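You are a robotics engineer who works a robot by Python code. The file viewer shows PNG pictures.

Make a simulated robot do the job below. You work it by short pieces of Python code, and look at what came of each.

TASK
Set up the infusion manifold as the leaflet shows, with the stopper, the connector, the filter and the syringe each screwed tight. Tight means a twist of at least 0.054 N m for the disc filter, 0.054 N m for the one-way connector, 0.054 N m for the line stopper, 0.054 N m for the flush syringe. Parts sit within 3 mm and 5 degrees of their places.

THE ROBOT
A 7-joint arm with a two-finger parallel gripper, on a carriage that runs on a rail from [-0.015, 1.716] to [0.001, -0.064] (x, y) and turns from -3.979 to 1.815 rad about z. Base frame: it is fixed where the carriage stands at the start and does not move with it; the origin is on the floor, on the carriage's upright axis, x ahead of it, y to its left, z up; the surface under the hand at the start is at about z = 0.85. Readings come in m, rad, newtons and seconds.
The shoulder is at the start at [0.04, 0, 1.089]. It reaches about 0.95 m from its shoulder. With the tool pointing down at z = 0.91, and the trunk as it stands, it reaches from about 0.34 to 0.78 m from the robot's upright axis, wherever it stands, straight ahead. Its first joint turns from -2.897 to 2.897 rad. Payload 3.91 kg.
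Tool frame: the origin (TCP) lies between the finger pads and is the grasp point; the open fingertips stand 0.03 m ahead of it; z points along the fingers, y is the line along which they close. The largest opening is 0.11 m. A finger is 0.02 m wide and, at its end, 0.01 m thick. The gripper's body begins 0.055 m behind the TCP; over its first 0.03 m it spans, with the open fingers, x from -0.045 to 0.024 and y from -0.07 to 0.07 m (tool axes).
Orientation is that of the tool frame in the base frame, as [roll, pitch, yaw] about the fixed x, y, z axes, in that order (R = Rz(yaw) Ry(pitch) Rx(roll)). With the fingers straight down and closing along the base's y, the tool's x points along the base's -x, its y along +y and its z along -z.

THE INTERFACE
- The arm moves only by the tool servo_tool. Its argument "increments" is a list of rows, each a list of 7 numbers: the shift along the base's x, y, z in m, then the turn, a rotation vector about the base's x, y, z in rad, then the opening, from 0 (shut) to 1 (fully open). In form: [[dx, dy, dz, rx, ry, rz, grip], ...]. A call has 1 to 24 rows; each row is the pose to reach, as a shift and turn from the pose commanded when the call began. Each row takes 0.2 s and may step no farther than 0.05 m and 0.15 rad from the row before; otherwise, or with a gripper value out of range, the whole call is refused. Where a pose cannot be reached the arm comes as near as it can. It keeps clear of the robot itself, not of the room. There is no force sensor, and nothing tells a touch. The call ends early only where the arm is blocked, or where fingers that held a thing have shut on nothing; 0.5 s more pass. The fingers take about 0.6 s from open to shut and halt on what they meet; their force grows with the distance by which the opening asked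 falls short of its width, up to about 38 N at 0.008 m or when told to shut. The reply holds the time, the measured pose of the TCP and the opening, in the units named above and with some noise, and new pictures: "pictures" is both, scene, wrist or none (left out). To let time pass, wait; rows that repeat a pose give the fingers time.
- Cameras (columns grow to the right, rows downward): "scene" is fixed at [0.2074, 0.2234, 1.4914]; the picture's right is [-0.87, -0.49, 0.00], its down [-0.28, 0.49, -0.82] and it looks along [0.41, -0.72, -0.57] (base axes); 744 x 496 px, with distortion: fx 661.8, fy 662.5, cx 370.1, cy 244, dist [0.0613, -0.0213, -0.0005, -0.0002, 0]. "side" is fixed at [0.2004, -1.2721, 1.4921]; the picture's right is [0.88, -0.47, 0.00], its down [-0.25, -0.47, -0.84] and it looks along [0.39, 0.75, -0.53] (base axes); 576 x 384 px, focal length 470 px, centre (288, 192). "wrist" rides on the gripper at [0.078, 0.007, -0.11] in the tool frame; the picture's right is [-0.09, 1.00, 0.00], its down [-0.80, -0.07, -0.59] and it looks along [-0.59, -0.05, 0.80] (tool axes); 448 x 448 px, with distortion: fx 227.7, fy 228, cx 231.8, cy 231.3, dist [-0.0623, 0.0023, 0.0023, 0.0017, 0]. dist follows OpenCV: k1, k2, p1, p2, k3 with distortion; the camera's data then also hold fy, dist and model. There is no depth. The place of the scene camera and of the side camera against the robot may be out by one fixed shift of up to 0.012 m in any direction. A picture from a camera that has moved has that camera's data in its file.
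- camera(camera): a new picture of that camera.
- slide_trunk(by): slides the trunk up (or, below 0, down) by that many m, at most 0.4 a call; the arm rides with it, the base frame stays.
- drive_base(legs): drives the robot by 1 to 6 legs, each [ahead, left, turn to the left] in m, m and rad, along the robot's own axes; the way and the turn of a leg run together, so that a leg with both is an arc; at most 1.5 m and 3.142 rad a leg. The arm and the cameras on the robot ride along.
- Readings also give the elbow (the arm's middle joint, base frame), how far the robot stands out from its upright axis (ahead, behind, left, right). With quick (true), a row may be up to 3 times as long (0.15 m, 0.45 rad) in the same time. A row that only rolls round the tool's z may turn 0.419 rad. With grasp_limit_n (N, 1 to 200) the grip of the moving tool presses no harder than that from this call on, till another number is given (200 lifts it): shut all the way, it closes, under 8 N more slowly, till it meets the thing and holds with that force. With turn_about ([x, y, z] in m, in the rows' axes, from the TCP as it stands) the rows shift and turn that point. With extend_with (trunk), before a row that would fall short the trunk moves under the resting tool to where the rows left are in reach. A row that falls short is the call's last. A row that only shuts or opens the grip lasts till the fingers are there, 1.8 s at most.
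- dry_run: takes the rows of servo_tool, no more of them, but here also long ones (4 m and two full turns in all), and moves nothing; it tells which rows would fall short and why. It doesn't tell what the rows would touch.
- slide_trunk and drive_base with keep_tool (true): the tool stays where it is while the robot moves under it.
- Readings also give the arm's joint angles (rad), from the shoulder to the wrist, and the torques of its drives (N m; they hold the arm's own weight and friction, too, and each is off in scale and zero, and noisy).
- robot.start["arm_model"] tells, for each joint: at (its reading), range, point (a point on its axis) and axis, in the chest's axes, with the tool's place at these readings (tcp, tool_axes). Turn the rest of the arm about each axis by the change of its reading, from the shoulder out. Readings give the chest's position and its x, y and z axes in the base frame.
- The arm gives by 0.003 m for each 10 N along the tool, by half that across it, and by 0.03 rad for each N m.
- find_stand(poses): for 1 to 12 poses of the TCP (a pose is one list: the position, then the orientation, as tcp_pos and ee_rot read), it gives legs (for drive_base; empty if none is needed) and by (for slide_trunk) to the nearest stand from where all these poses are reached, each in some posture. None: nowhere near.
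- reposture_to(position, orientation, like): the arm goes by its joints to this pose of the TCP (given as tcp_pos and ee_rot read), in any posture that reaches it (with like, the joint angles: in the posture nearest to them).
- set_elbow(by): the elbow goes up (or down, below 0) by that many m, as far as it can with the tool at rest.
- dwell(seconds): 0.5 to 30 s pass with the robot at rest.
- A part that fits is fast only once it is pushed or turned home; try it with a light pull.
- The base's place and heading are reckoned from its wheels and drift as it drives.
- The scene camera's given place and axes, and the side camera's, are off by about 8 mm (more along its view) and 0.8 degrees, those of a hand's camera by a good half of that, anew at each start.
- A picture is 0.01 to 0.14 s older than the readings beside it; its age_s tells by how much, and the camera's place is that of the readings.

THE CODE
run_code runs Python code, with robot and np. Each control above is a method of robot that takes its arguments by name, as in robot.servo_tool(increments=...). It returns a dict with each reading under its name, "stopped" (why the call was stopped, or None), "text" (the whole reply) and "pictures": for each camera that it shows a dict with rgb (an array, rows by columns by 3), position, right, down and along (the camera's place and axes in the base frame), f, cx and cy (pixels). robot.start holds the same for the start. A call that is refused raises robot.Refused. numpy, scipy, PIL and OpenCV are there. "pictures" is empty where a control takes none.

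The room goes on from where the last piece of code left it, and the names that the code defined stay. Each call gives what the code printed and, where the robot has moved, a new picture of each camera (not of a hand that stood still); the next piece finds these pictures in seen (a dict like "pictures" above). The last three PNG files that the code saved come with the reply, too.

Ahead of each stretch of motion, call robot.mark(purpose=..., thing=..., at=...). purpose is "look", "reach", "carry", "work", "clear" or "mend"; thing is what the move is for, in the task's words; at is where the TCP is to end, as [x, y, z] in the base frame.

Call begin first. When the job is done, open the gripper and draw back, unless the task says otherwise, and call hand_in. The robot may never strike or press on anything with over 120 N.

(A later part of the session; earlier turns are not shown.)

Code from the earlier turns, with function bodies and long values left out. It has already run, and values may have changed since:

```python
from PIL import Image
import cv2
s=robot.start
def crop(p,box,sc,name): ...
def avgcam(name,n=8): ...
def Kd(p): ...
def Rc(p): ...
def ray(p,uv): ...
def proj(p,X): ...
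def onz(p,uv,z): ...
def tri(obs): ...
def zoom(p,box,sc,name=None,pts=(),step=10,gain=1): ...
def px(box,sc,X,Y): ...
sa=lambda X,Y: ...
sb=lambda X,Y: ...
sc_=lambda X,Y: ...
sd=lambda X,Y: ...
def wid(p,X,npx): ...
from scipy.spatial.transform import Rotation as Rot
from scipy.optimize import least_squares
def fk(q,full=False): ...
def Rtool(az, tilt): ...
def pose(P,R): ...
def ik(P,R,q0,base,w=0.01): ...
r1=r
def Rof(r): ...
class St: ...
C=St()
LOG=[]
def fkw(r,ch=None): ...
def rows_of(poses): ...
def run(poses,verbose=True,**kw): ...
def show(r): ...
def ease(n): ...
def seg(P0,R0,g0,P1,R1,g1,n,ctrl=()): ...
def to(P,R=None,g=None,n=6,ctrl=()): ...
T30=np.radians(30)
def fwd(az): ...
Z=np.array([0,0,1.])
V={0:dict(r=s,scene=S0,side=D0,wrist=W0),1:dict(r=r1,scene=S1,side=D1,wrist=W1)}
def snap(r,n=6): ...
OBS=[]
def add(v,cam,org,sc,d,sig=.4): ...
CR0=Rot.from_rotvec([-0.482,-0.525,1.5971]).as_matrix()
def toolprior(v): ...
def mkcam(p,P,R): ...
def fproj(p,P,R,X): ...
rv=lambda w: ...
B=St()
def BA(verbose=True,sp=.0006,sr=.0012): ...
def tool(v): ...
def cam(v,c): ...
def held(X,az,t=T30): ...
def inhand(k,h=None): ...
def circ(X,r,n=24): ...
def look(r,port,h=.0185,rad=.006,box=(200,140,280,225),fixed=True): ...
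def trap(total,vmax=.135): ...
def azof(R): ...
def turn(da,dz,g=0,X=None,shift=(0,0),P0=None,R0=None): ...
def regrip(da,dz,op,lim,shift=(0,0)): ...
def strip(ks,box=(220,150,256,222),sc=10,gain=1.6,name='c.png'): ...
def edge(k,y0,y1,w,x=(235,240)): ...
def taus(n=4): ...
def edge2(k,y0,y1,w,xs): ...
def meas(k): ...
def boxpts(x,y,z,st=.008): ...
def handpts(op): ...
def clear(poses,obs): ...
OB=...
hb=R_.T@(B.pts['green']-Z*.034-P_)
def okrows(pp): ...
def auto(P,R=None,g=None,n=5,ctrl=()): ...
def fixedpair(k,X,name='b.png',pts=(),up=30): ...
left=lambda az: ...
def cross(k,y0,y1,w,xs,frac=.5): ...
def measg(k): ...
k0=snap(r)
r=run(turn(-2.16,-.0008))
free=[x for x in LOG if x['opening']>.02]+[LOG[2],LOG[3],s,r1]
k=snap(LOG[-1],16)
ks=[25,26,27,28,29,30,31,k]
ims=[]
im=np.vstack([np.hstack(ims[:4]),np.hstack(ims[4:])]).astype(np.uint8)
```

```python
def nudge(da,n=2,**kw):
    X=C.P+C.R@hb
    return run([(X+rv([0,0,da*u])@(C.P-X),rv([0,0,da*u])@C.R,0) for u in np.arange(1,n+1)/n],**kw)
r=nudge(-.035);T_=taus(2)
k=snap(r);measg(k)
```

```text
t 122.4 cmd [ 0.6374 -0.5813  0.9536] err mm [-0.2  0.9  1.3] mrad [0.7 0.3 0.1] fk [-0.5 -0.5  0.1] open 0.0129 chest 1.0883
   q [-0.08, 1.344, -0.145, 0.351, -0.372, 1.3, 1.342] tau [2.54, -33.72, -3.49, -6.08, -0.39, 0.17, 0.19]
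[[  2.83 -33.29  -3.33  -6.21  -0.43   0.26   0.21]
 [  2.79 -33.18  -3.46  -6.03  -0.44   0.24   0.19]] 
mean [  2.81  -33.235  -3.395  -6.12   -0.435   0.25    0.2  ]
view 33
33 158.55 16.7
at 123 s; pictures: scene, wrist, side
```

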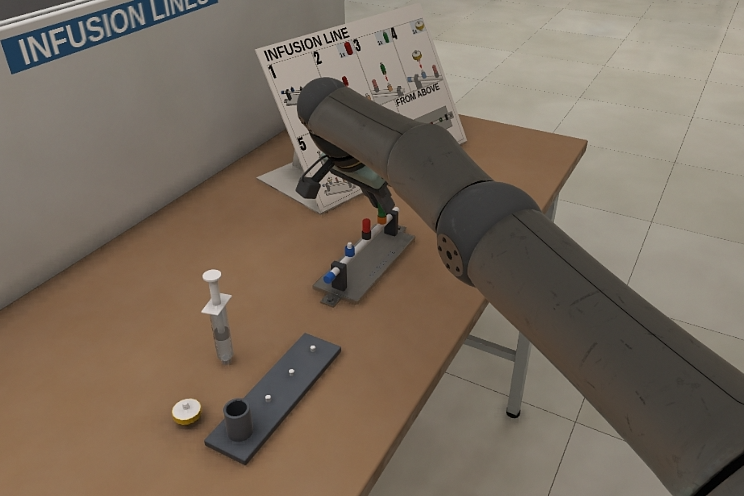

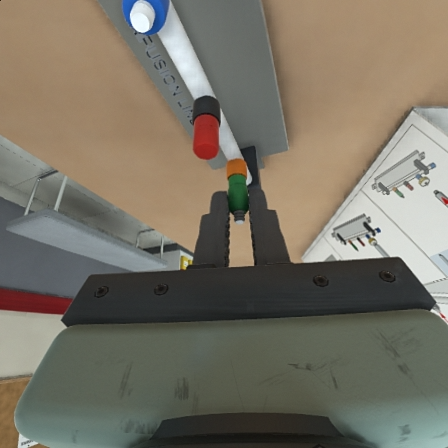

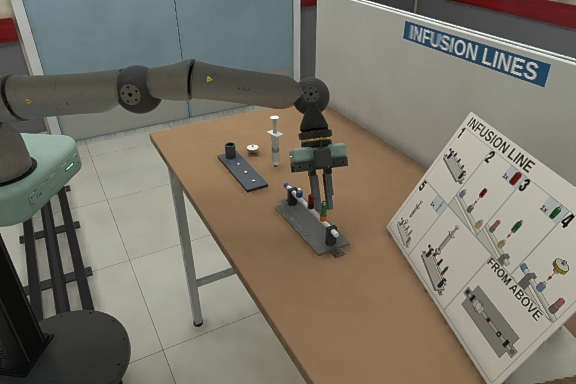

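```python
Tl=np.vstack([T_,r['joint torques']]).mean(0);ql=r['joint angles']
r=run([(C.P,C.R,.03/.11)]);T0=np.vstack([taus(2),r['joint torques']]).mean(0)
def wrench(q,dT,h):
    P,R,ax,pt=fk(q,True);X=P+R@h
    J=np.c_[np.cross(ax,X-pt),ax];sg=np.array([.15,.25,.12,.12,.03,.03,.014])
    pr=np.array([30,30,30,.04,.04,1.])
    A=np.r_[J/sg[:,None],np.diag(1/pr)];w=np.linalg.lstsq(A,np.r_[dT/sg,np.zeros(6)],rcond=None)[0]
    print('F tool',R.T@w[:3],'Fz',w[2],'M',w[3:],'sd',np.sqrt(np.linalg.inv(A.T@A)[5,5]),'res',(J@w-dT)/sg)
T0[6]=(T0[6]*3+.139*6)/9
wrench(ql,Tl-T0,hb+Rtool(0,T30).T@(Z*.018))
wrench(V[16]['r']['joint angles'],np.array([2.73,-31.15,-6.57,-4.59,-.44,.21,.183])-[T0[0],-33.33,-6.43,-6.0,-.38,-.21,T0[6]],np.array([.0088,0,.0367])+Rtool(0,T30).T@(Z*.013))
```

```text
t 124.3 cmd [ 0.6374 -0.5813  0.9536] err mm [-0.6 -0.9  1.3] mrad [-1.7 -1.   2.2] fk [-1.1 -0.2 -1.5] open 0.0304 chest 1.0883
   q [-0.082, 1.335, -0.147, 0.374, -0.372, 1.288, 1.347] tau [1.04, -35.33, -3.11, -7.55, -0.41, -0.11, 0.14]
[[  1.07 -35.8   -3.27  -7.37  -0.39  -0.15   0.12]
 [  1.09 -35.91  -3.21  -7.19  -0.4   -0.14   0.13]] 
mean [  1.08  -35.855  -3.24   -7.28   -0.395  -0.145   0.125]
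F tool [ 0.1061 -1.4109  3.0227] Fz -2.6698805809076447 M [ 0.021   0.0019 -0.0745] sd 0.027359646752824256 res [-0.674  -0.2904 -0.3509  0.7779 -0.3479 -0.0941  0.0935]
F tool [ 0.0323 -1.687   2.788 ] Fz -2.429185657223715 M [ 0.0215  0.013  -0.0643] sd 0.027587369505246356 res [-0.9387 -0.9384  0.6199  1.5006 -0.6809 -0.4202  0.2118]
at 125 s; pictures: scene, wrist, side
```

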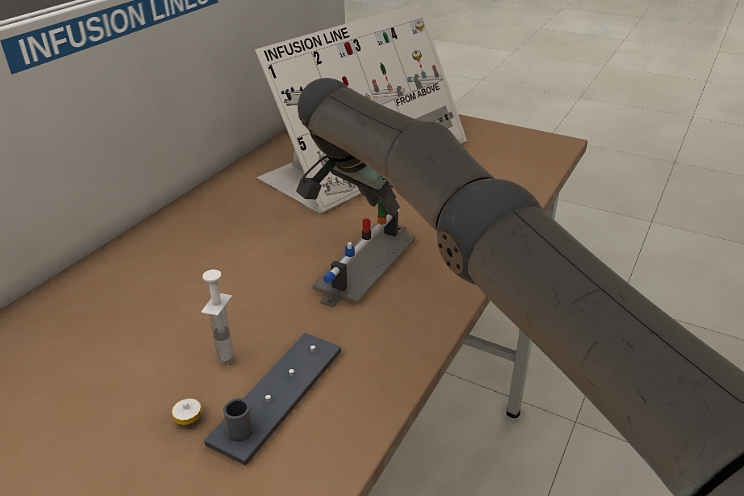

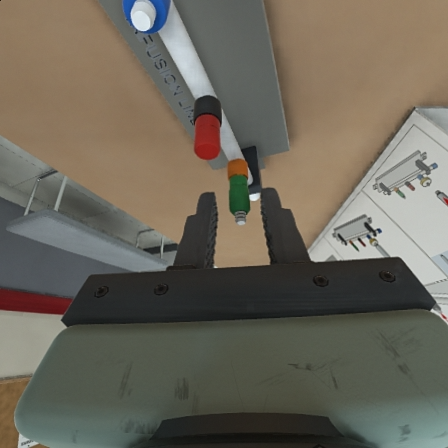

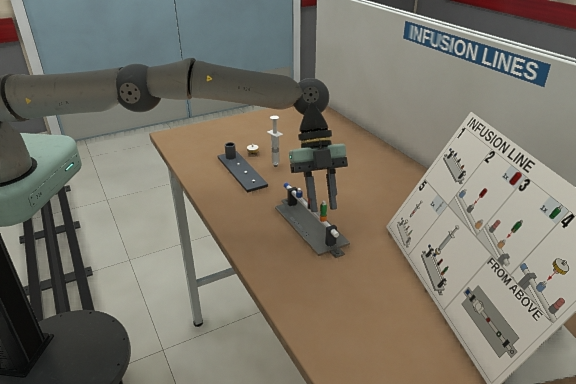

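```python
run(turn(1.1,0,.027/.11))
r=run([(C.P,C.R,0)],grasp_limit_n=19);k0=snap(r);measg(k0)
pp=turn(-.85,0);pp=[(P+Z*.002*min(1,(i+1)/3),R,g) for i,(P,R,g) in enumerate(pp)]
r=run(pp);k=snap(r);measg(k)
strip([31,33,k0,k],box=(220,145,256,230),sc=10,gain=1.3)
for j in [31,33,k0,k]:
    e0=edge2(j,146,166,[0,0,-1],range(230,243));e2=edge2(j,212,224,[0,0,1],range(236,242));print(j,round(e2,2),round(e2-e0,2))
```

```text
t 128.0 cmd [ 0.6286 -0.5841  0.9536] err mm [ 0.  -0.   0.9] mrad [-0.  -0.5  1.6] fk [ 0.3  0.6 -1. ] open 0.0272 chest 1.0883
   q [0.216, 0.993, 0.281, 1.096, -0.428, 0.572, 0.288] tau [1.33, -32.87, -0.86, -6.87, -0.04, -0.42, 0.19]
t 129.0 cmd [ 0.6286 -0.5841  0.9536] err mm [-0.1 -0.1  1. ] mrad [-0.  -0.5  1.6] fk [ 0.3  0.6 -1. ] open 0.0129 chest 1.0883
   q [0.216, 0.993, 0.281, 1.096, -0.428, 0.572, 0.288] tau [1.14, -32.48, -0.55, -7.01, -0.06, -0.48, 0.12]
view 34
34 159.07 16.73
t 131.1 cmd [ 0.6352 -0.5811  0.9556] err mm [-0.4  0.4 -0.7] mrad [2.6 1.4 5.6] fk [-0.6  0.3 -2.6] open 0.0131 chest 1.0884
   q [-0.077, 1.15, -0.106, 0.747, -0.407, 0.993, 1.182] tau [2.06, -38.14, -4.2, -8.3, -0.64, -0.29, 0.21]
view 35
35 158.3 16.59
31 220.06 61.55
33 219.95 61.4
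34 220.81 61.74
35 219.63 61.33
at 131 s; pictures: scene, wrist, side, c.png
```

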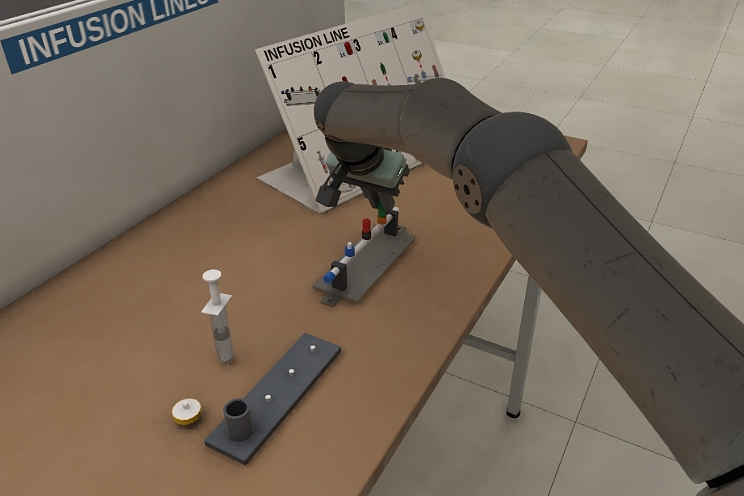

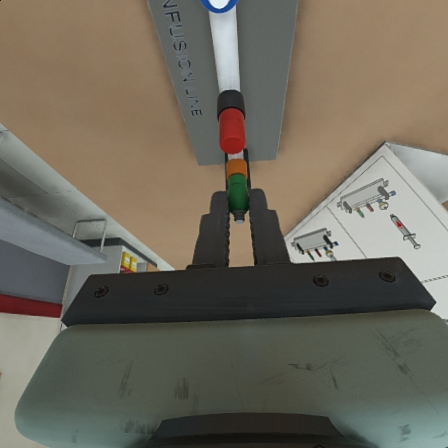

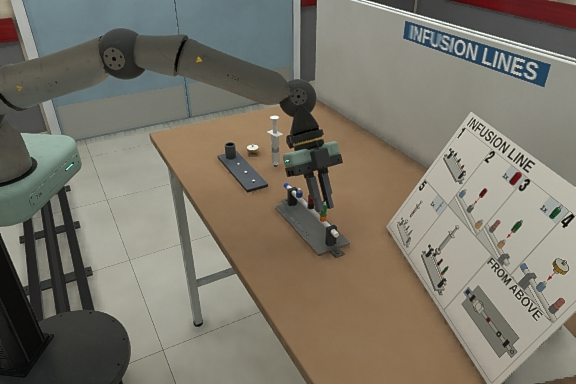

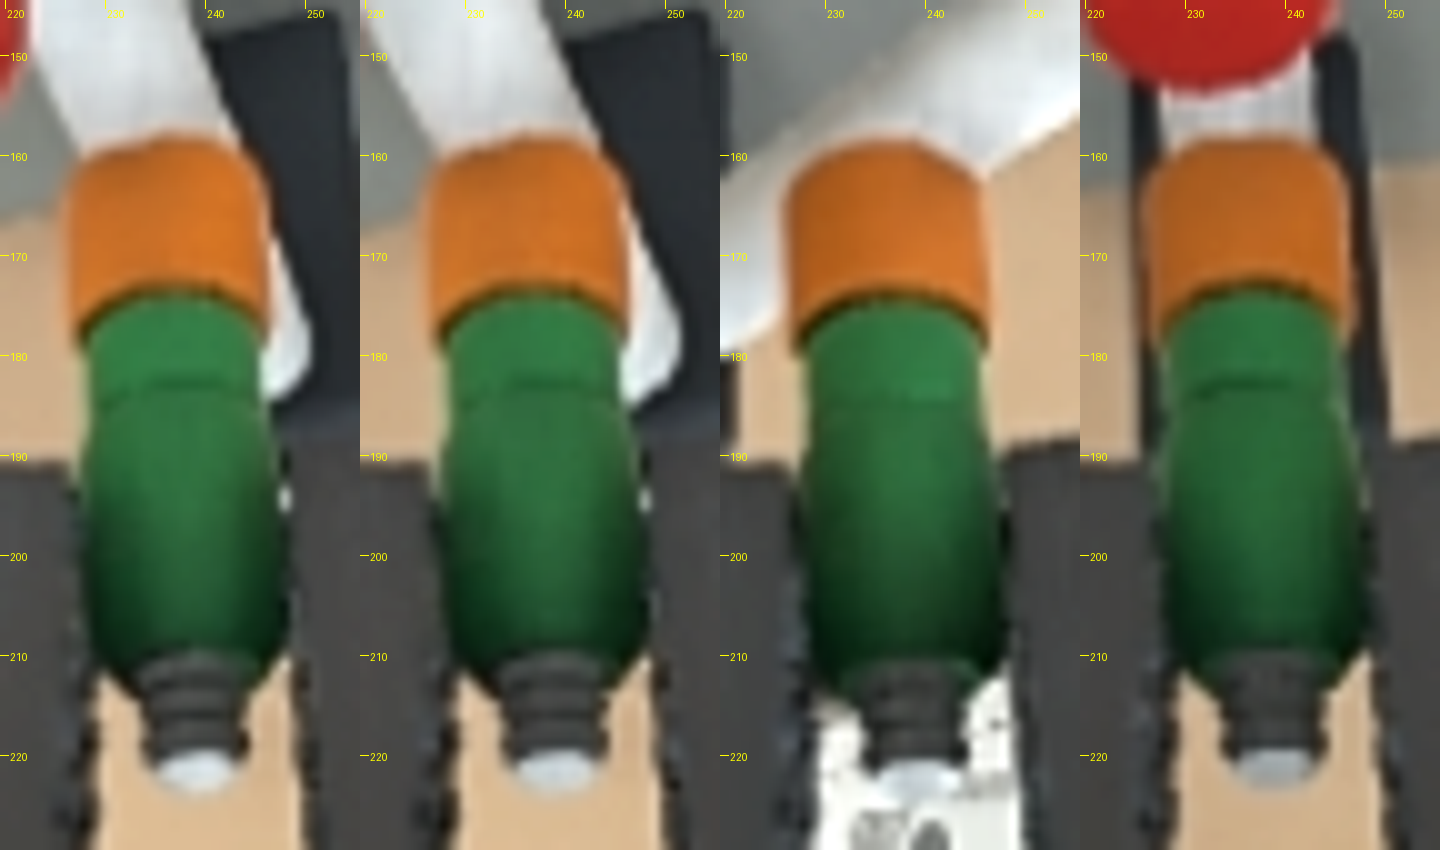

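```python
F=(B.pts['filt']+B.pts['filtdisc'])/2;print(B.pts['filt'],B.pts['filtdisc'],B.pts['syr'])
def model(c,X,prof): return np.vstack([proj(c,circ([X[0],X[1],z],r_,20)) for z,r_ in prof])
fp=[(.85,.006),(.860,.017),(.869,.017),(.8785,.0033)]
im=Image.new('RGB',(1500,1000))
for i,(v,cn) in enumerate([(1,'scene'),(1,'side'),(5,'wrist'),(2,'wrist'),(0,'wrist'),(1,'wrist')]):
    c=cam(v,cn);u=proj(c,F-Z*.008).round().astype(int)
    im.paste(zoom(c,(u[0]-20,u[1]-20,u[0]+20,u[1]+20),12.5,None,pts=model(c,F,fp),gain=1.1),(500*(i%3),500*(i//3)))
im.save('a.png')
SY=B.pts['syr'];sp_=[(.85,.006),(.859,.0098),(.95,.0098),(.9945,.011)]
im=Image.new('RGB',(1600,1100))
for i,(v,cn) in enumerate([(1,'scene'),(1,'side'),(5,'wrist'),(2,'wrist')]):
    c=cam(v,cn);u=proj(c,SY-Z*.075).round().astype(int)
    im.paste(zoom(c,(u[0]-20,u[1]-55,u[0]+20,u[1]+55),10,None,pts=model(c,SY,sp_),gain=1.1),(400*i,0))
im.save('b.png')
OB['conn']=(B.pts['po']+Z*.027,.007)
az=-1.33
Pg=np.array([F[0],F[1],.8875]);Ph=Pg+Z*.04
g_=C.g;C.g=.03/.11
pp=auto(Ph,Rtool(az,0),.052/.11,n=15,ctrl=[[.62,-.55,1.07],[.54,-.25,1.12],[.66,-.135,1.08]]);C.g=g_
print(len(pp),clear(pp,OB),clear([(Pg,Rtool(az,0),.05/.11)],OB))
print(robot.dry_run(increments=rows_of(pp[::2]+[(Pg,Rtool(az,0),.5)]))['text'])
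```

```text
[ 0.6636 -0.1542  0.8789] [ 0.6633 -0.1539  0.8694] [ 0.6879 -0.2529  0.9949]
22 {'syr': (0.034, 'body'), 'cup': (0.0202, 'fing'), 'filt': (0.0202, 'fing'), 'stop': (0.0359, 'fing'), 'pb': (0.0776, 'fing'), 'po': (0.0109, 'fing'), 'conn': (0.006, 'fing')} {'syr': (0.028, 'wrist'), 'cup': (0.0142, 'fing'), 'filt': (0.0067, 'fing'), 'stop': (0.3184, 'body'), 'pb': (0.2666, 'body'), 'po': (0.3693, 'body'), 'conn': (0.3688, 'body')}
every row is in reach
at 131 s; pictures: scene, wrist, side, a.png, b.png
```

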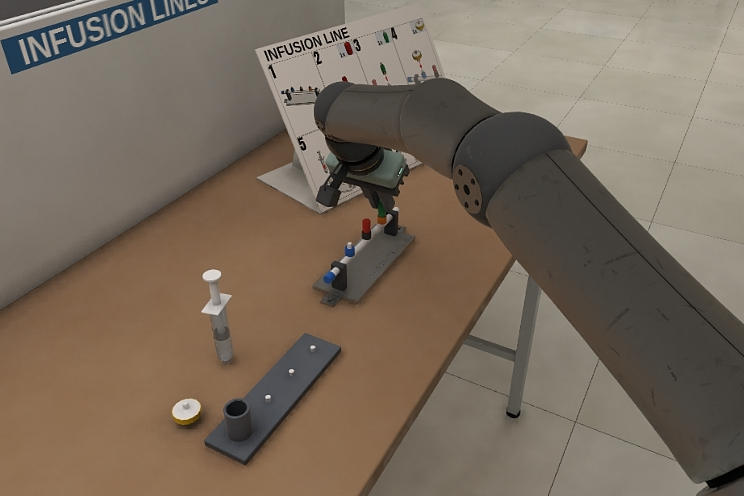

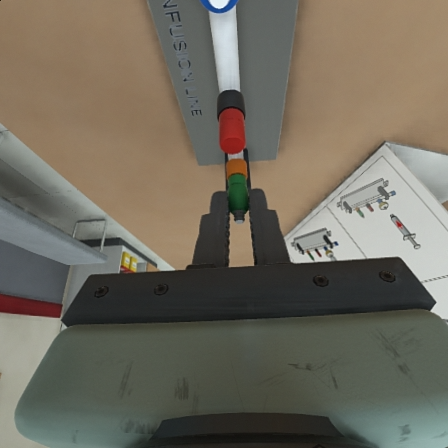

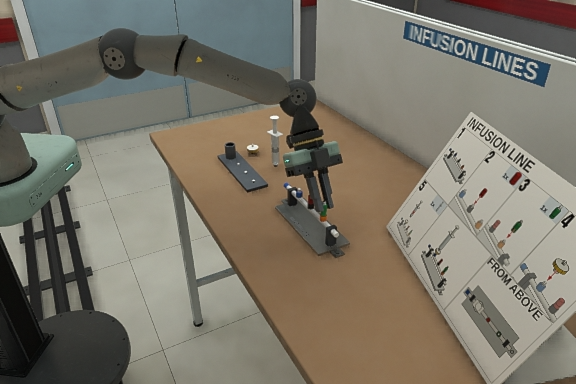

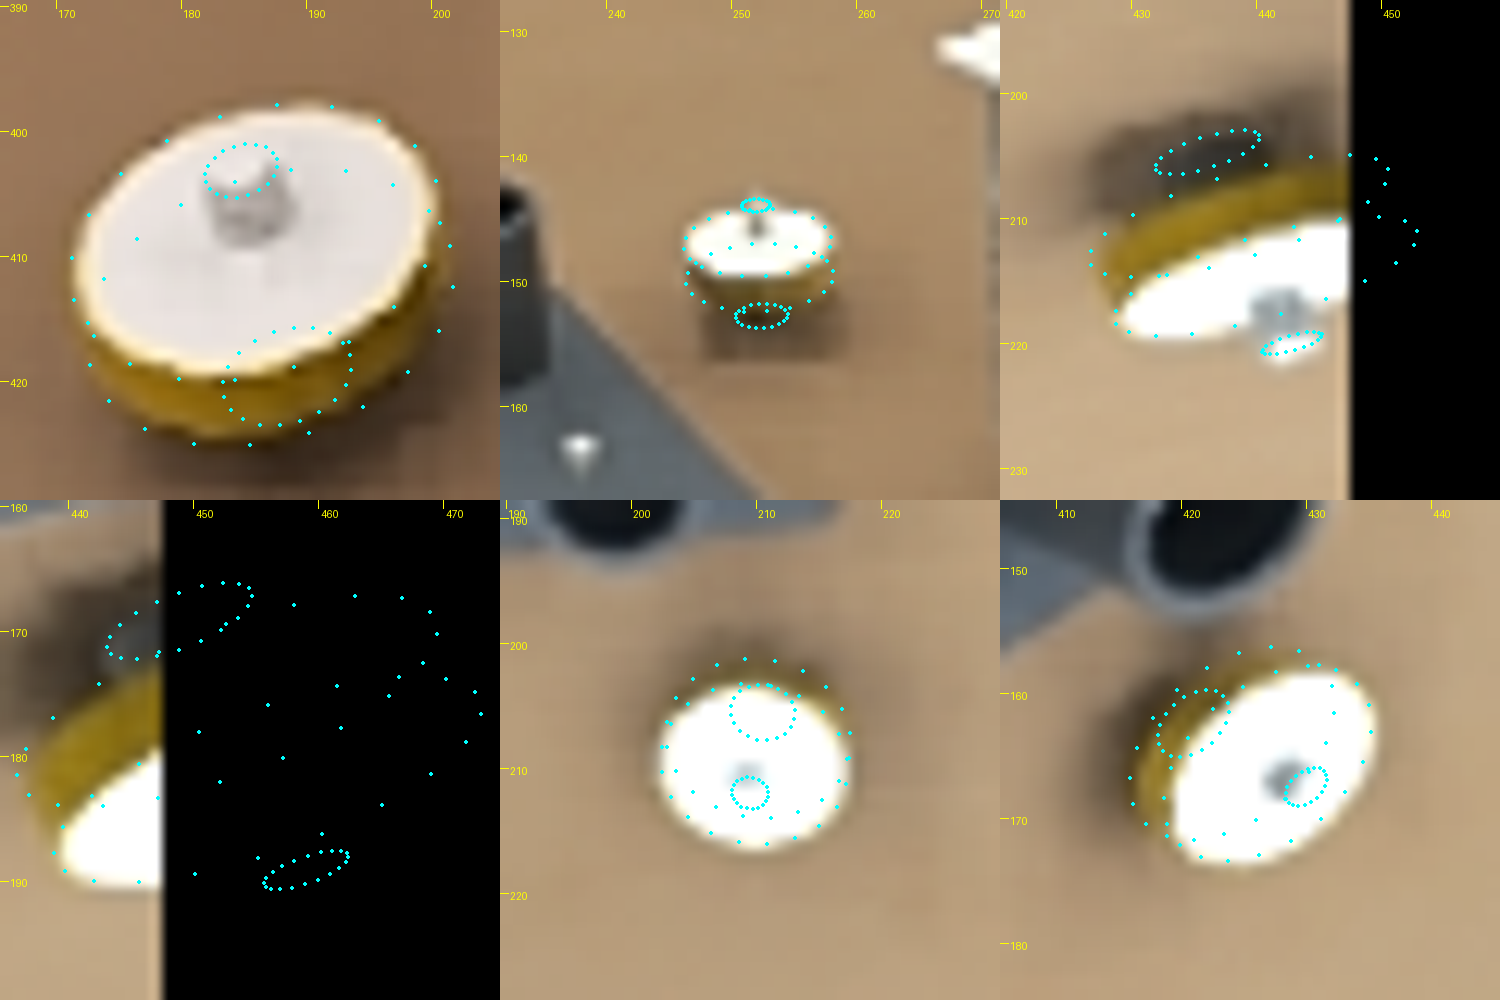

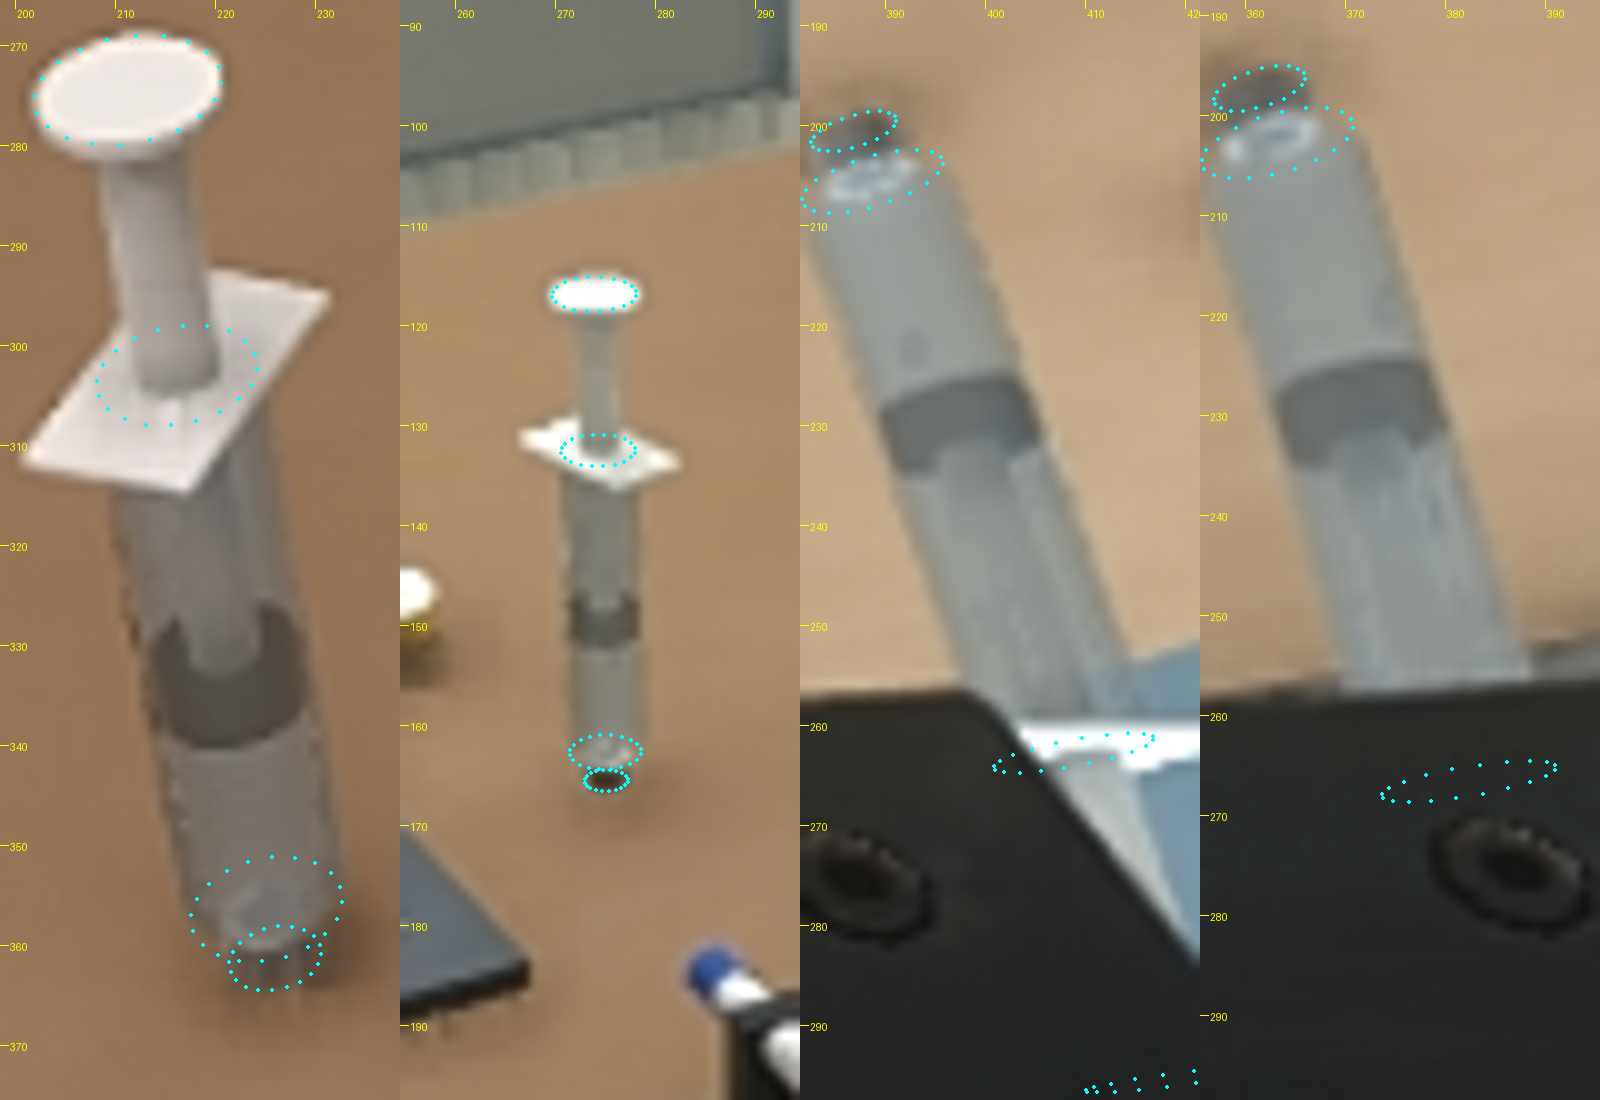

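```python
robot.mark(purpose='clear',thing='one-way connector',at=list(map(float,C.P)))
run([(C.P,C.R,.03/.11)])
robot.mark(purpose='reach',thing='disc filter',at=list(map(float,Pg)))
r=run(pp);k=snap(r)
c=cam(k,'wrist')
zoom(c,(110,120,310,275),6,'a.png',pts=[proj(c,B.pts[n]) for n in B.pts]+list(model(c,F,[(.869,.0165)])),gain=1.)
fixedpair(k,F-Z*.005,pts=list(circ([F[0],F[1],.869],.0165)))
print(tool(k)[0]-C.P)
```

```text
t 131.7 cmd [ 0.6352 -0.5811  0.9556] err mm [ 0.6 -0.3  0.7] mrad [ 1.6  1.4 -3.4] fk [ 0.8  0.6 -0.2] open 0.0306 chest 1.0885
   q [-0.079, 1.154, -0.108, 0.733, -0.405, 1.004, 1.187] tau [0.73, -34.22, -3.61, -7.15, -0.34, -0.13, 0.15]
t 136.5 cmd [ 0.6635 -0.1541  0.9275] err mm [ 0.8 -0.3 -0.4] mrad [-0.6 -1.8  0.4] fk [-0.1 -0.3 -0.7] open 0.0513 chest 1.0887
   q [-0.415, 0.878, 0.164, 1.3, -0.152, 0.977, 1.323] tau [1.35, -31.13, -1.28, -6.24, 0.03, -0.08, 0.09]
view 36
[ 0.0025 -0.0017 -0.0005]
at 136 s; pictures: scene, wrist, side, a.png, b.png
```

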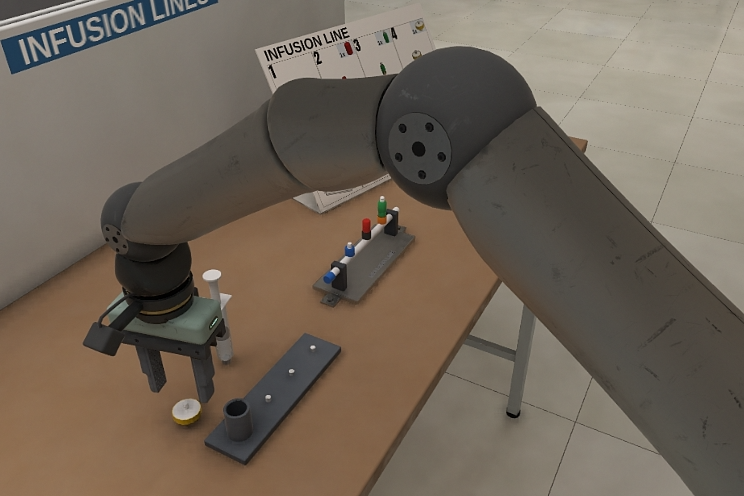

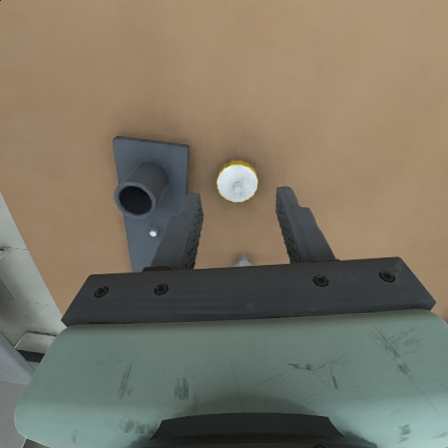

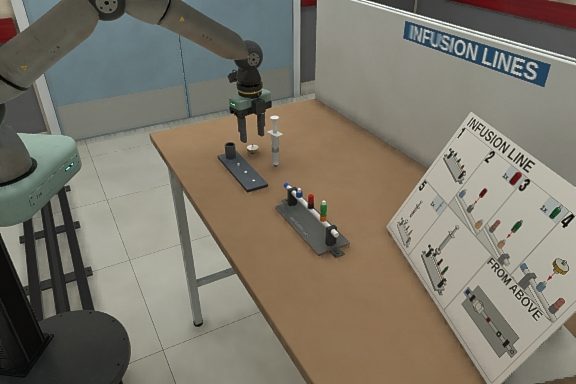

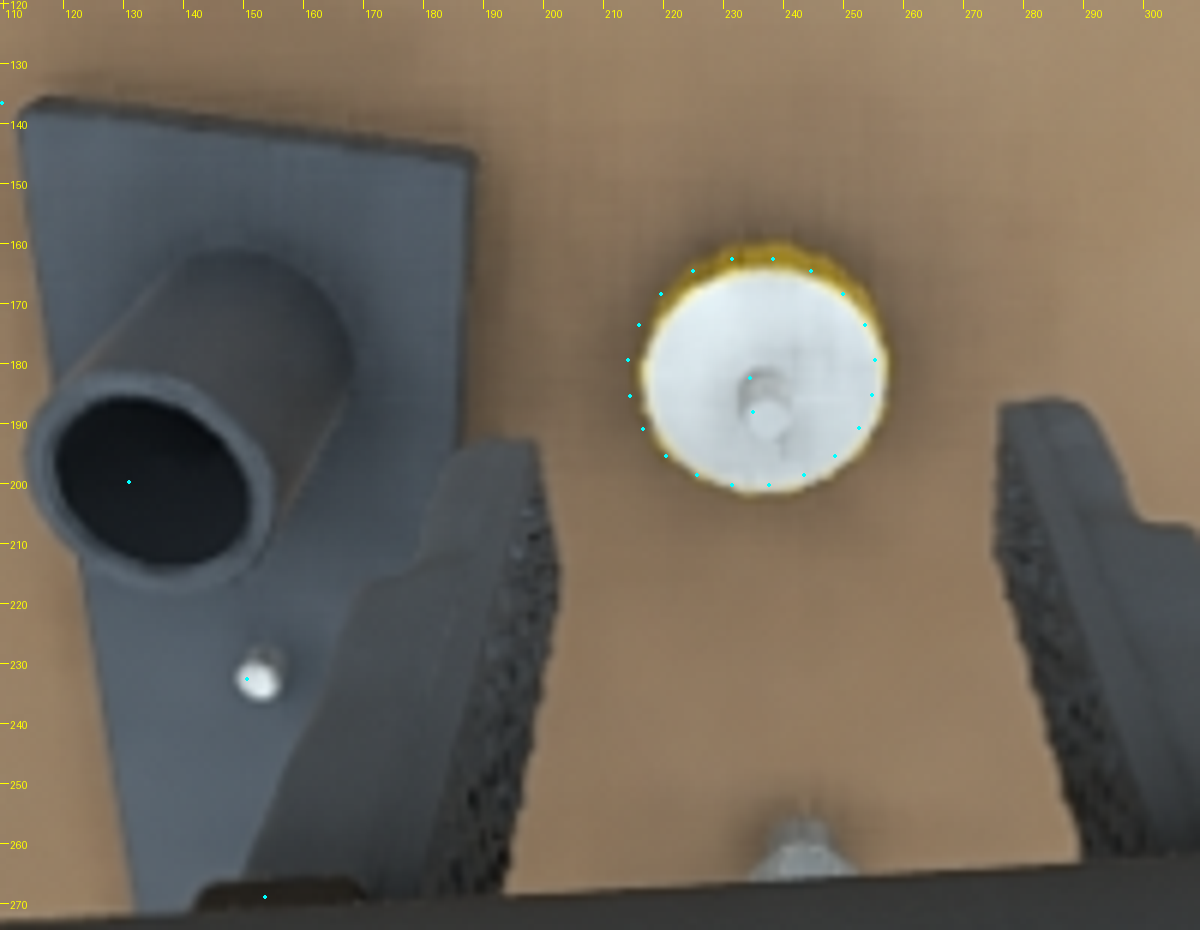

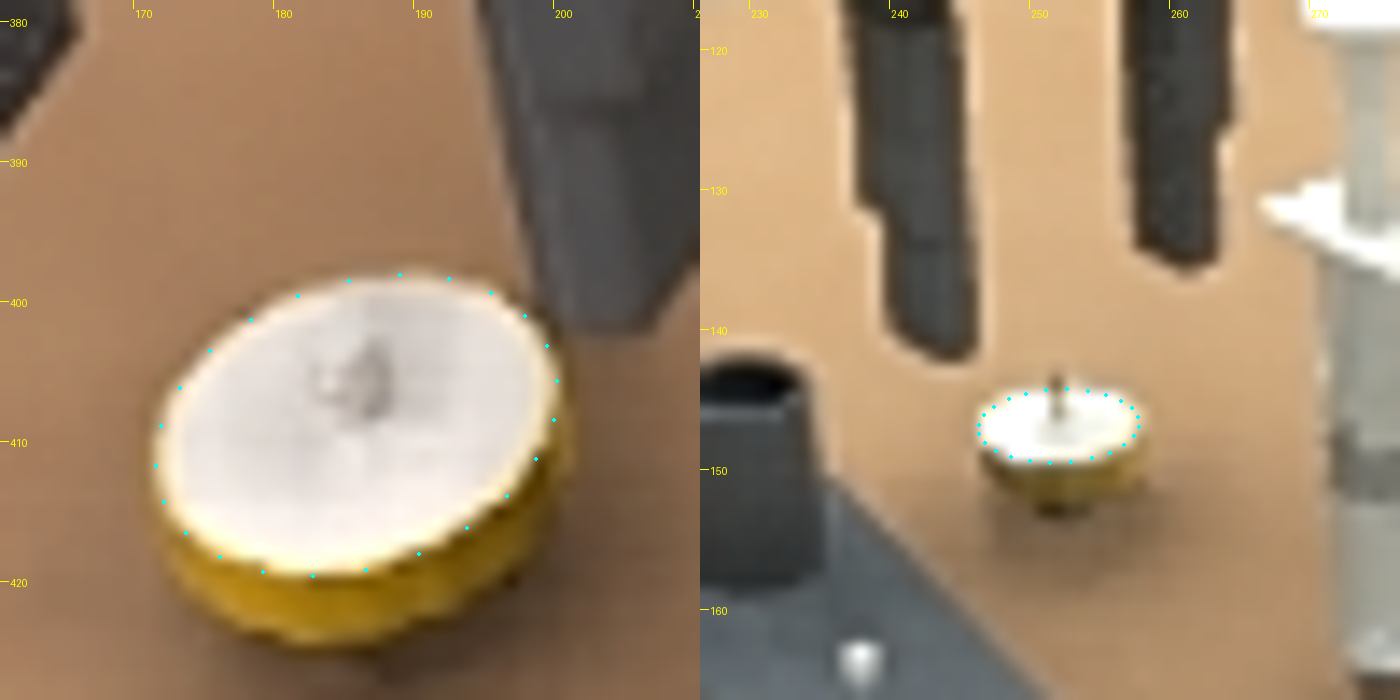

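```python
A=[];b=[]
for v in V:
    if v==0: continue
    rr=V[v]['r'];W=V[v]['wrist'];Rw=Rc(W)@CR0.T
    A.append(np.c_[Rw,np.eye(3)]);b.append(W['position']-rr['tcp_pos'])
A=np.vstack(A);b=np.hstack(b);xx=np.linalg.lstsq(np.r_[A,[[0,0,0,0,0,1]]],np.r_[b,0],rcond=None)[0];print(xx,(A@xx-b).reshape(-1,3).std(0))
def toolprior(v):
    rr=V[v]['r'];W=V[v]['wrist']
    Rw=Rc(W)@CR0.T;Pw=W['position']-Rw@xx[:3]-(xx[3:] if v else 0)
    Rs=[Rw,Rof(rr)];Ps=[Pw,np.array(rr['tcp_pos'])];w=[.3,.4]
    if 'cmd' in rr: Ps.append(rr['cmd'][0]+[-.0002,.0002,0]);Rs.append(rr['cmd'][1]);w.append(.4)
    return np.average(Ps,0,w),Rot.from_matrix(Rs).mean(w).as_matrix()
add(36,'wrist',(110,120),6,{'filt':(768,419),'filtdisc':(765,385),'pin3':(258,681),'cup':(153,485)})
add(36,'wrist',(110,120),6,{'F+-':(537,438),'F++':(1000,403),'F--':(564,590),'F-+':(993,552)},.6)
OBS[:]=[o for o in OBS if not o[2].startswith('rackc')]+[(*o[:4],1.0) for o in OBS if o[2].startswith('rackc')]
BA(True,sp=.0006,sr=.002)
P_,R_=tool(36);print(P_-C.P,R_.T@(B.pts['filt']-P_),R_.T@(B.pts['filtdisc']-P_))
```

```text
[ 0.0783  0.0071 -0.11    0.001  -0.0021 -0.0003] [0.0011 0.0006 0.0009]
rms 0.41559693248991403
wrist [ 1.3 -2.4 -1.7  3.6 -4.1 -2.7] [0.4 0.2 0.8 1.  2.2 1.4]
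fixed [ -4.2  -9.4 -13.1  -0.8  -3.3  -2.5  -2.8  -1.8  -6.2  -1.2   6.4   2.9] misc [-0.8  0.7  0.7 -0.3  0.7 -0.3  3.6  0.6 -4.8 -6.2]
view 0 [-0.1  0.1  0.7 -1.2  0.6 -0.2]
view 1 [ 0.4  0.3 -0.1 -0.1 -0.8  0.1]
view 2 [ 0.3  0.3  0.1  0.7 -0.7 -0.1]
view 3 [ 0.1 -0.1  0.1  0.1 -0.4 -0.4]
view 5 [-0.2 -0.5 -0.1 -0.4  0.  -0.2]
view 21 [-0.2 -0.1 -0.3 -0.1  0.  -0. ]
view 22 [-0.1 -0.1 -0.3  0.1  0.2  0.3]
view 24 [-0.   0.4 -0.2 -0.2  0.  -0.1]
view 36 [-0.1 -0.3  0.2 -0.2  0.3  0.6]
cup [ 0.5916 -0.1635  0.8995] [0.6 0.5 0.8]
filt [ 0.6634 -0.1539  0.8791] [0.6 0.5 0.9]
filtdisc [ 0.6632 -0.1538  0.8692] [0.6 0.5 0.9]
green [ 0.5042 -0.2063  0.8839] [0.7 0.4 0.7]
pb [ 0.6343 -0.4859  0.9199] [0.6 0.5 0.7]
pin1 [ 0.5929 -0.3187  0.8653] [0.6 0.4 0.7]
pin2 [ 0.5925 -0.2688  0.8654] [0.7 0.4 0.7]
pin3 [ 0.5919 -0.2186  0.8655] [0.6 0.4 0.7]
pk [ 0.6346 -0.5379  0.9197] [0.7 0.5 0.7]
po [ 0.6348 -0.5897  0.9199] [0.8 0.5 0.8]
rackc1 [ 0.564  -0.3432  0.859 ] [0.8 0.6 0.9]
rackc2 [ 0.6221 -0.3428  0.8594] [1.  0.8 1. ]
rackc3 [ 0.5622 -0.1348  0.8584] [1.2 0.8 1.4]
red [ 0.5137 -0.3815  0.8686] [0.7 0.5 0.8]
scr [ 0.6328 -0.4262  0.8545] [1.1 0.7 0.9]
syr [ 0.6875 -0.2528  0.9949] [0.8 0.6 0.9]
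out (36, 'wrist', 'F--') [-0.1 -1.7]
[ 0.0003 -0.0006 -0.0001] [ 0.0008 -0.0001  0.0483] [ 0.001  -0.0003  0.0582]
at 136 s; pictures: none, as the robot has not moved
```

```python
F=(B.pts['filt']+B.pts['filtdisc'])/2
Pg=C.P+C.R@np.array([.0007,-.0002,.040])
r=run(to(Pg,None,.046/.11,n=5));k=snap(r)
def discfit(k,y0=185,y1=250):
    a=V[k]['wrist']['rgbf'][y0:y1,205:272,2];th=(np.percentile(a,90)+np.percentile(a,30))/2
    a=cv2.resize(a,None,fx=8,fy=8,interpolation=cv2.INTER_CUBIC);cs=cv2.findContours((a>th).astype(np.uint8),cv2.RETR_EXTERNAL,cv2.CHAIN_APPROX_NONE)[0];cn=max(cs,key=cv2.contourArea)[::8,0]
    uv=(cn+.5)/8-.5+[205,y0];c=mkcam(V[k]['wrist'],B.CT,B.CR)
    X=np.array([onz(c,u,.0183) for u in uv])[:,:2]
    o=least_squares(lambda p:np.linalg.norm(X-p[:2],axis=1)-p[2],[0,0,.016],loss='soft_l1',f_scale=.0003);print('disc in tool',o.x*1e3);return o.x
d=discfit(k)
zoom(V[k]['wrist'],(180,160,300,270),8,'b.png')
if np.abs(d[:2]).max()<.0013:
    r=run([(C.P,C.R,0.0)],grasp_limit_n=6.5);k=snap(r);discfit(k)
    zoom(V[k]['wrist'],(180,160,300,270),8,'a.png')
```

```text
t 138.0 cmd [ 0.6631 -0.1534  0.8875] err mm [-0.7  0.6 -0.5] mrad [-0.6 -1.8  0.4] fk [-0.5 -0.5 -0.3] open 0.0451 chest 1.0887
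   q [-0.422, 0.934, 0.152, 1.312, -0.155, 0.908, 1.328] tau [1.07, -31.01, -1.49, -6.16, 0.03, -0.01, 0.12]
view 37
disc in tool [-0.2248  0.1289 15.9063]
t 139.2 cmd [ 0.6631 -0.1534  0.8875] err mm [-0.6  0.6 -0.5] mrad [-0.6 -1.8  0.4] fk [-0.5 -0.5 -0.3] open 0.0324 chest 1.0887
   q [-0.422, 0.934, 0.152, 1.312, -0.155, 0.908, 1.328] tau [0.99, -30.54, -1.5, -6.15, 0.05, -0.02, 0.11]
view 38
disc in tool [-0.1072 -0.1299 15.6902]
at 139 s; pictures: scene, wrist, side, b.png, a.png
```

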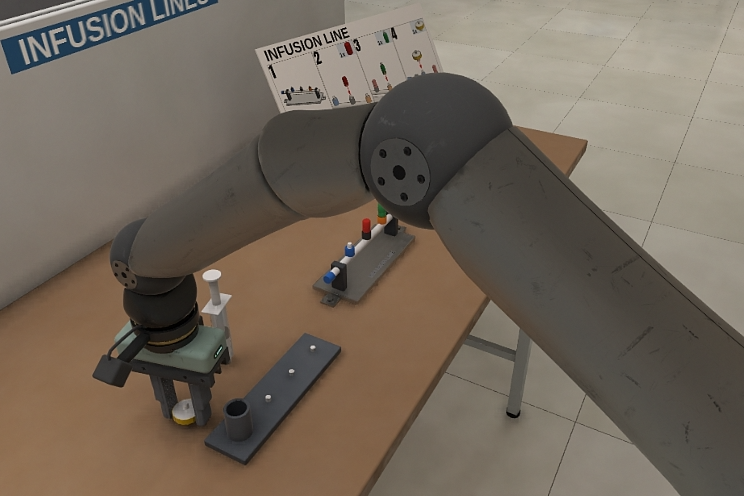

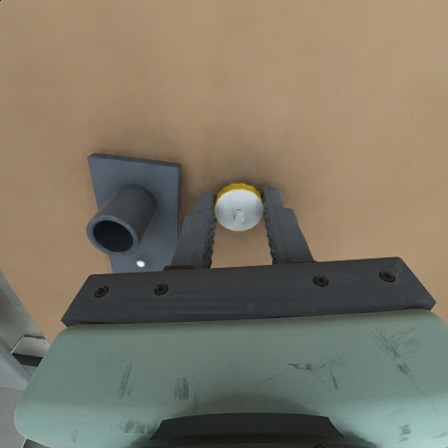

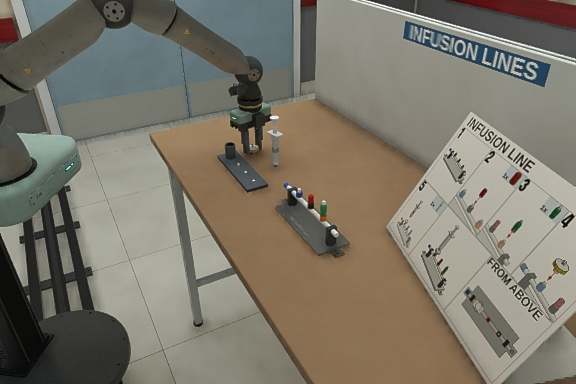

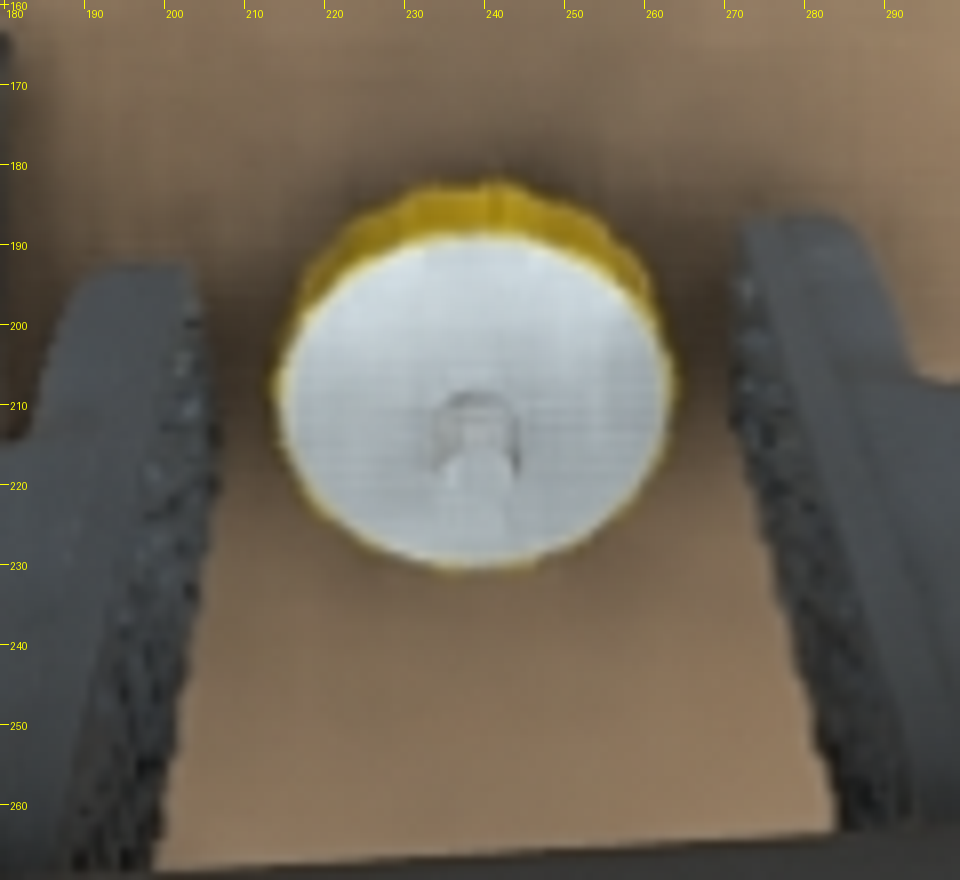

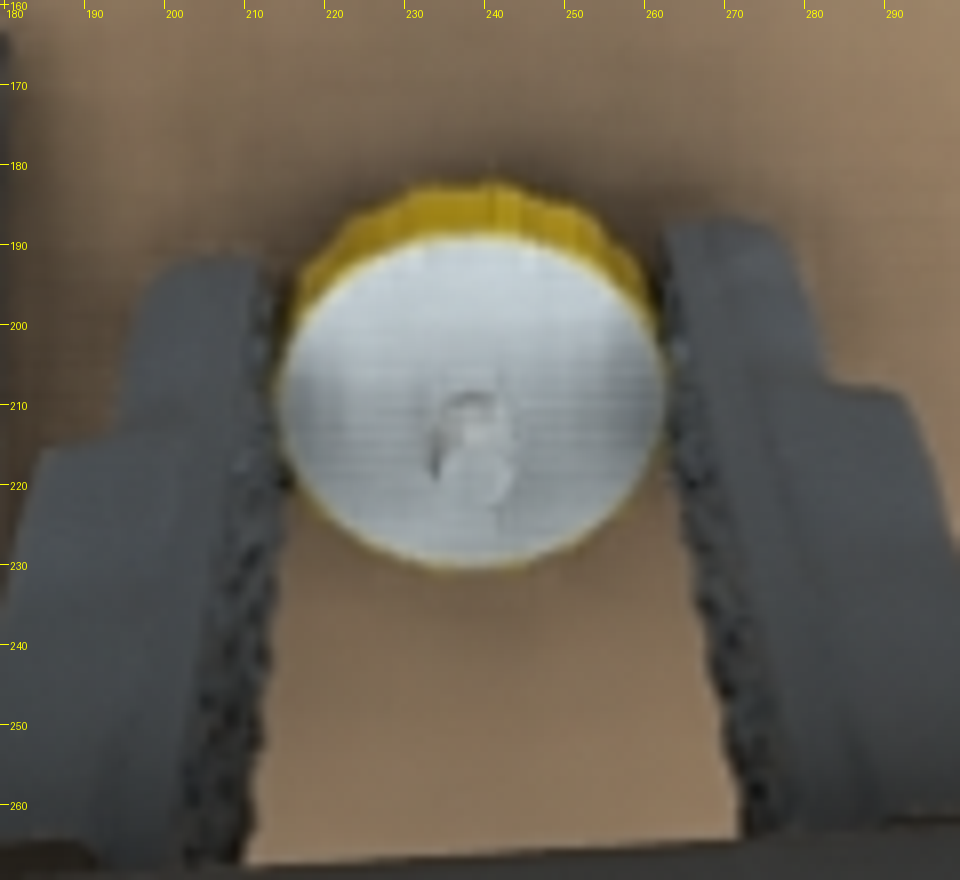

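```python
def rows_of(poses):
    out=[];prev=np.zeros(3)
    for P,R,g in poses:
        w=Rot.from_matrix(R@C.R.T).as_rotvec();n=np.linalg.norm(w)
        if n>1e-6:
            w2=w*(1-2*np.pi/n)
            if np.linalg.norm(w2-prev)<np.linalg.norm(w-prev): w=w2
        prev=w;out.append([float(x) for x in np.r_[P-C.P,w,g]])
    return out
hb=np.array([-.0001,-.0001,.0373]);OFF=np.array([.0,.0008,0.])
OB.pop('filt');az1=2.08
P1,R1=held(B.pts['pb']+Z*.011,az1,0)
pp=to(P1,None,0,n=24,ctrl=[C.P+[0,.005,.13],[.56,-.13,1.05],[.47,-.33,1.02],P1+[-.01,.01,.05]])
w=np.ones(24);w[0]=.5;w[-1]=.6;u=np.cumsum(w)/w.sum()
ppA=[(P,Rtool(az+(az1-az)*t,0),0) for (P,_,_),t in zip(pp,np.r_[0,0,0,ease(20),1])]
ppB=[(P,Rtool(az+(az1-az)*t,0),0) for (P,_,_),t in zip(pp,u)]
print(okrows(pp),okrows(ppB))
cl=lambda pp,op:clear([(P,R,op/.11) for P,R,g in pp],OB)
print(cl(ppA,.033),'\n',cl(ppB,.033))
test=ppA[3::3]+[(P1-Z*.014,Rtool(a,0),0) for a in np.linspace(az1,az1-5.5,8)]
print(robot.dry_run(increments=rows_of(test))['text'])
robot.mark(purpose='carry',thing='disc filter',at=list(map(float,P1-Z*.014)))
assert okrows(pp) and cl(ppA,.033)['syr'][0]>.026
try:
    r=run(ppA);k=snap(r)
    c=cam(k,'wrist')
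    zoom(c,(130,100,350,275),6,'a.png',pts=[proj(c,B.pts[n]) for n in B.pts],gain=1.)
    fixedpair(k,B.pts['pb'],pts=[B.pts['pb'],inhand(k)]+list(circ(inhand(k)+Z*.019,.016)))
    print(tool(k)[0]-C.P,inhand(k)-B.pts['pb']);discfit(k)
except robot.Refused as e: print(e)
```

```text
True True
{'syr': (0.0292, 'wrist'), 'cup': (0.0223, 'fing'), 'stop': (0.0294, 'fing'), 'pb': (0.0206, 'fing'), 'po': (0.0781, 'fing'), 'conn': (0.0754, 'fing')} 
 {'syr': (0.0222, 'body'), 'cup': (0.0209, 'fing'), 'stop': (0.0294, 'fing'), 'pb': (0.0206, 'fing'), 'po': (0.0781, 'fing'), 'conn': (0.0754, 'fing')}
every row is in reach
row 8 steps farther than a row can; nothing moved
at 139 s; pictures: scene, wrist, side
```

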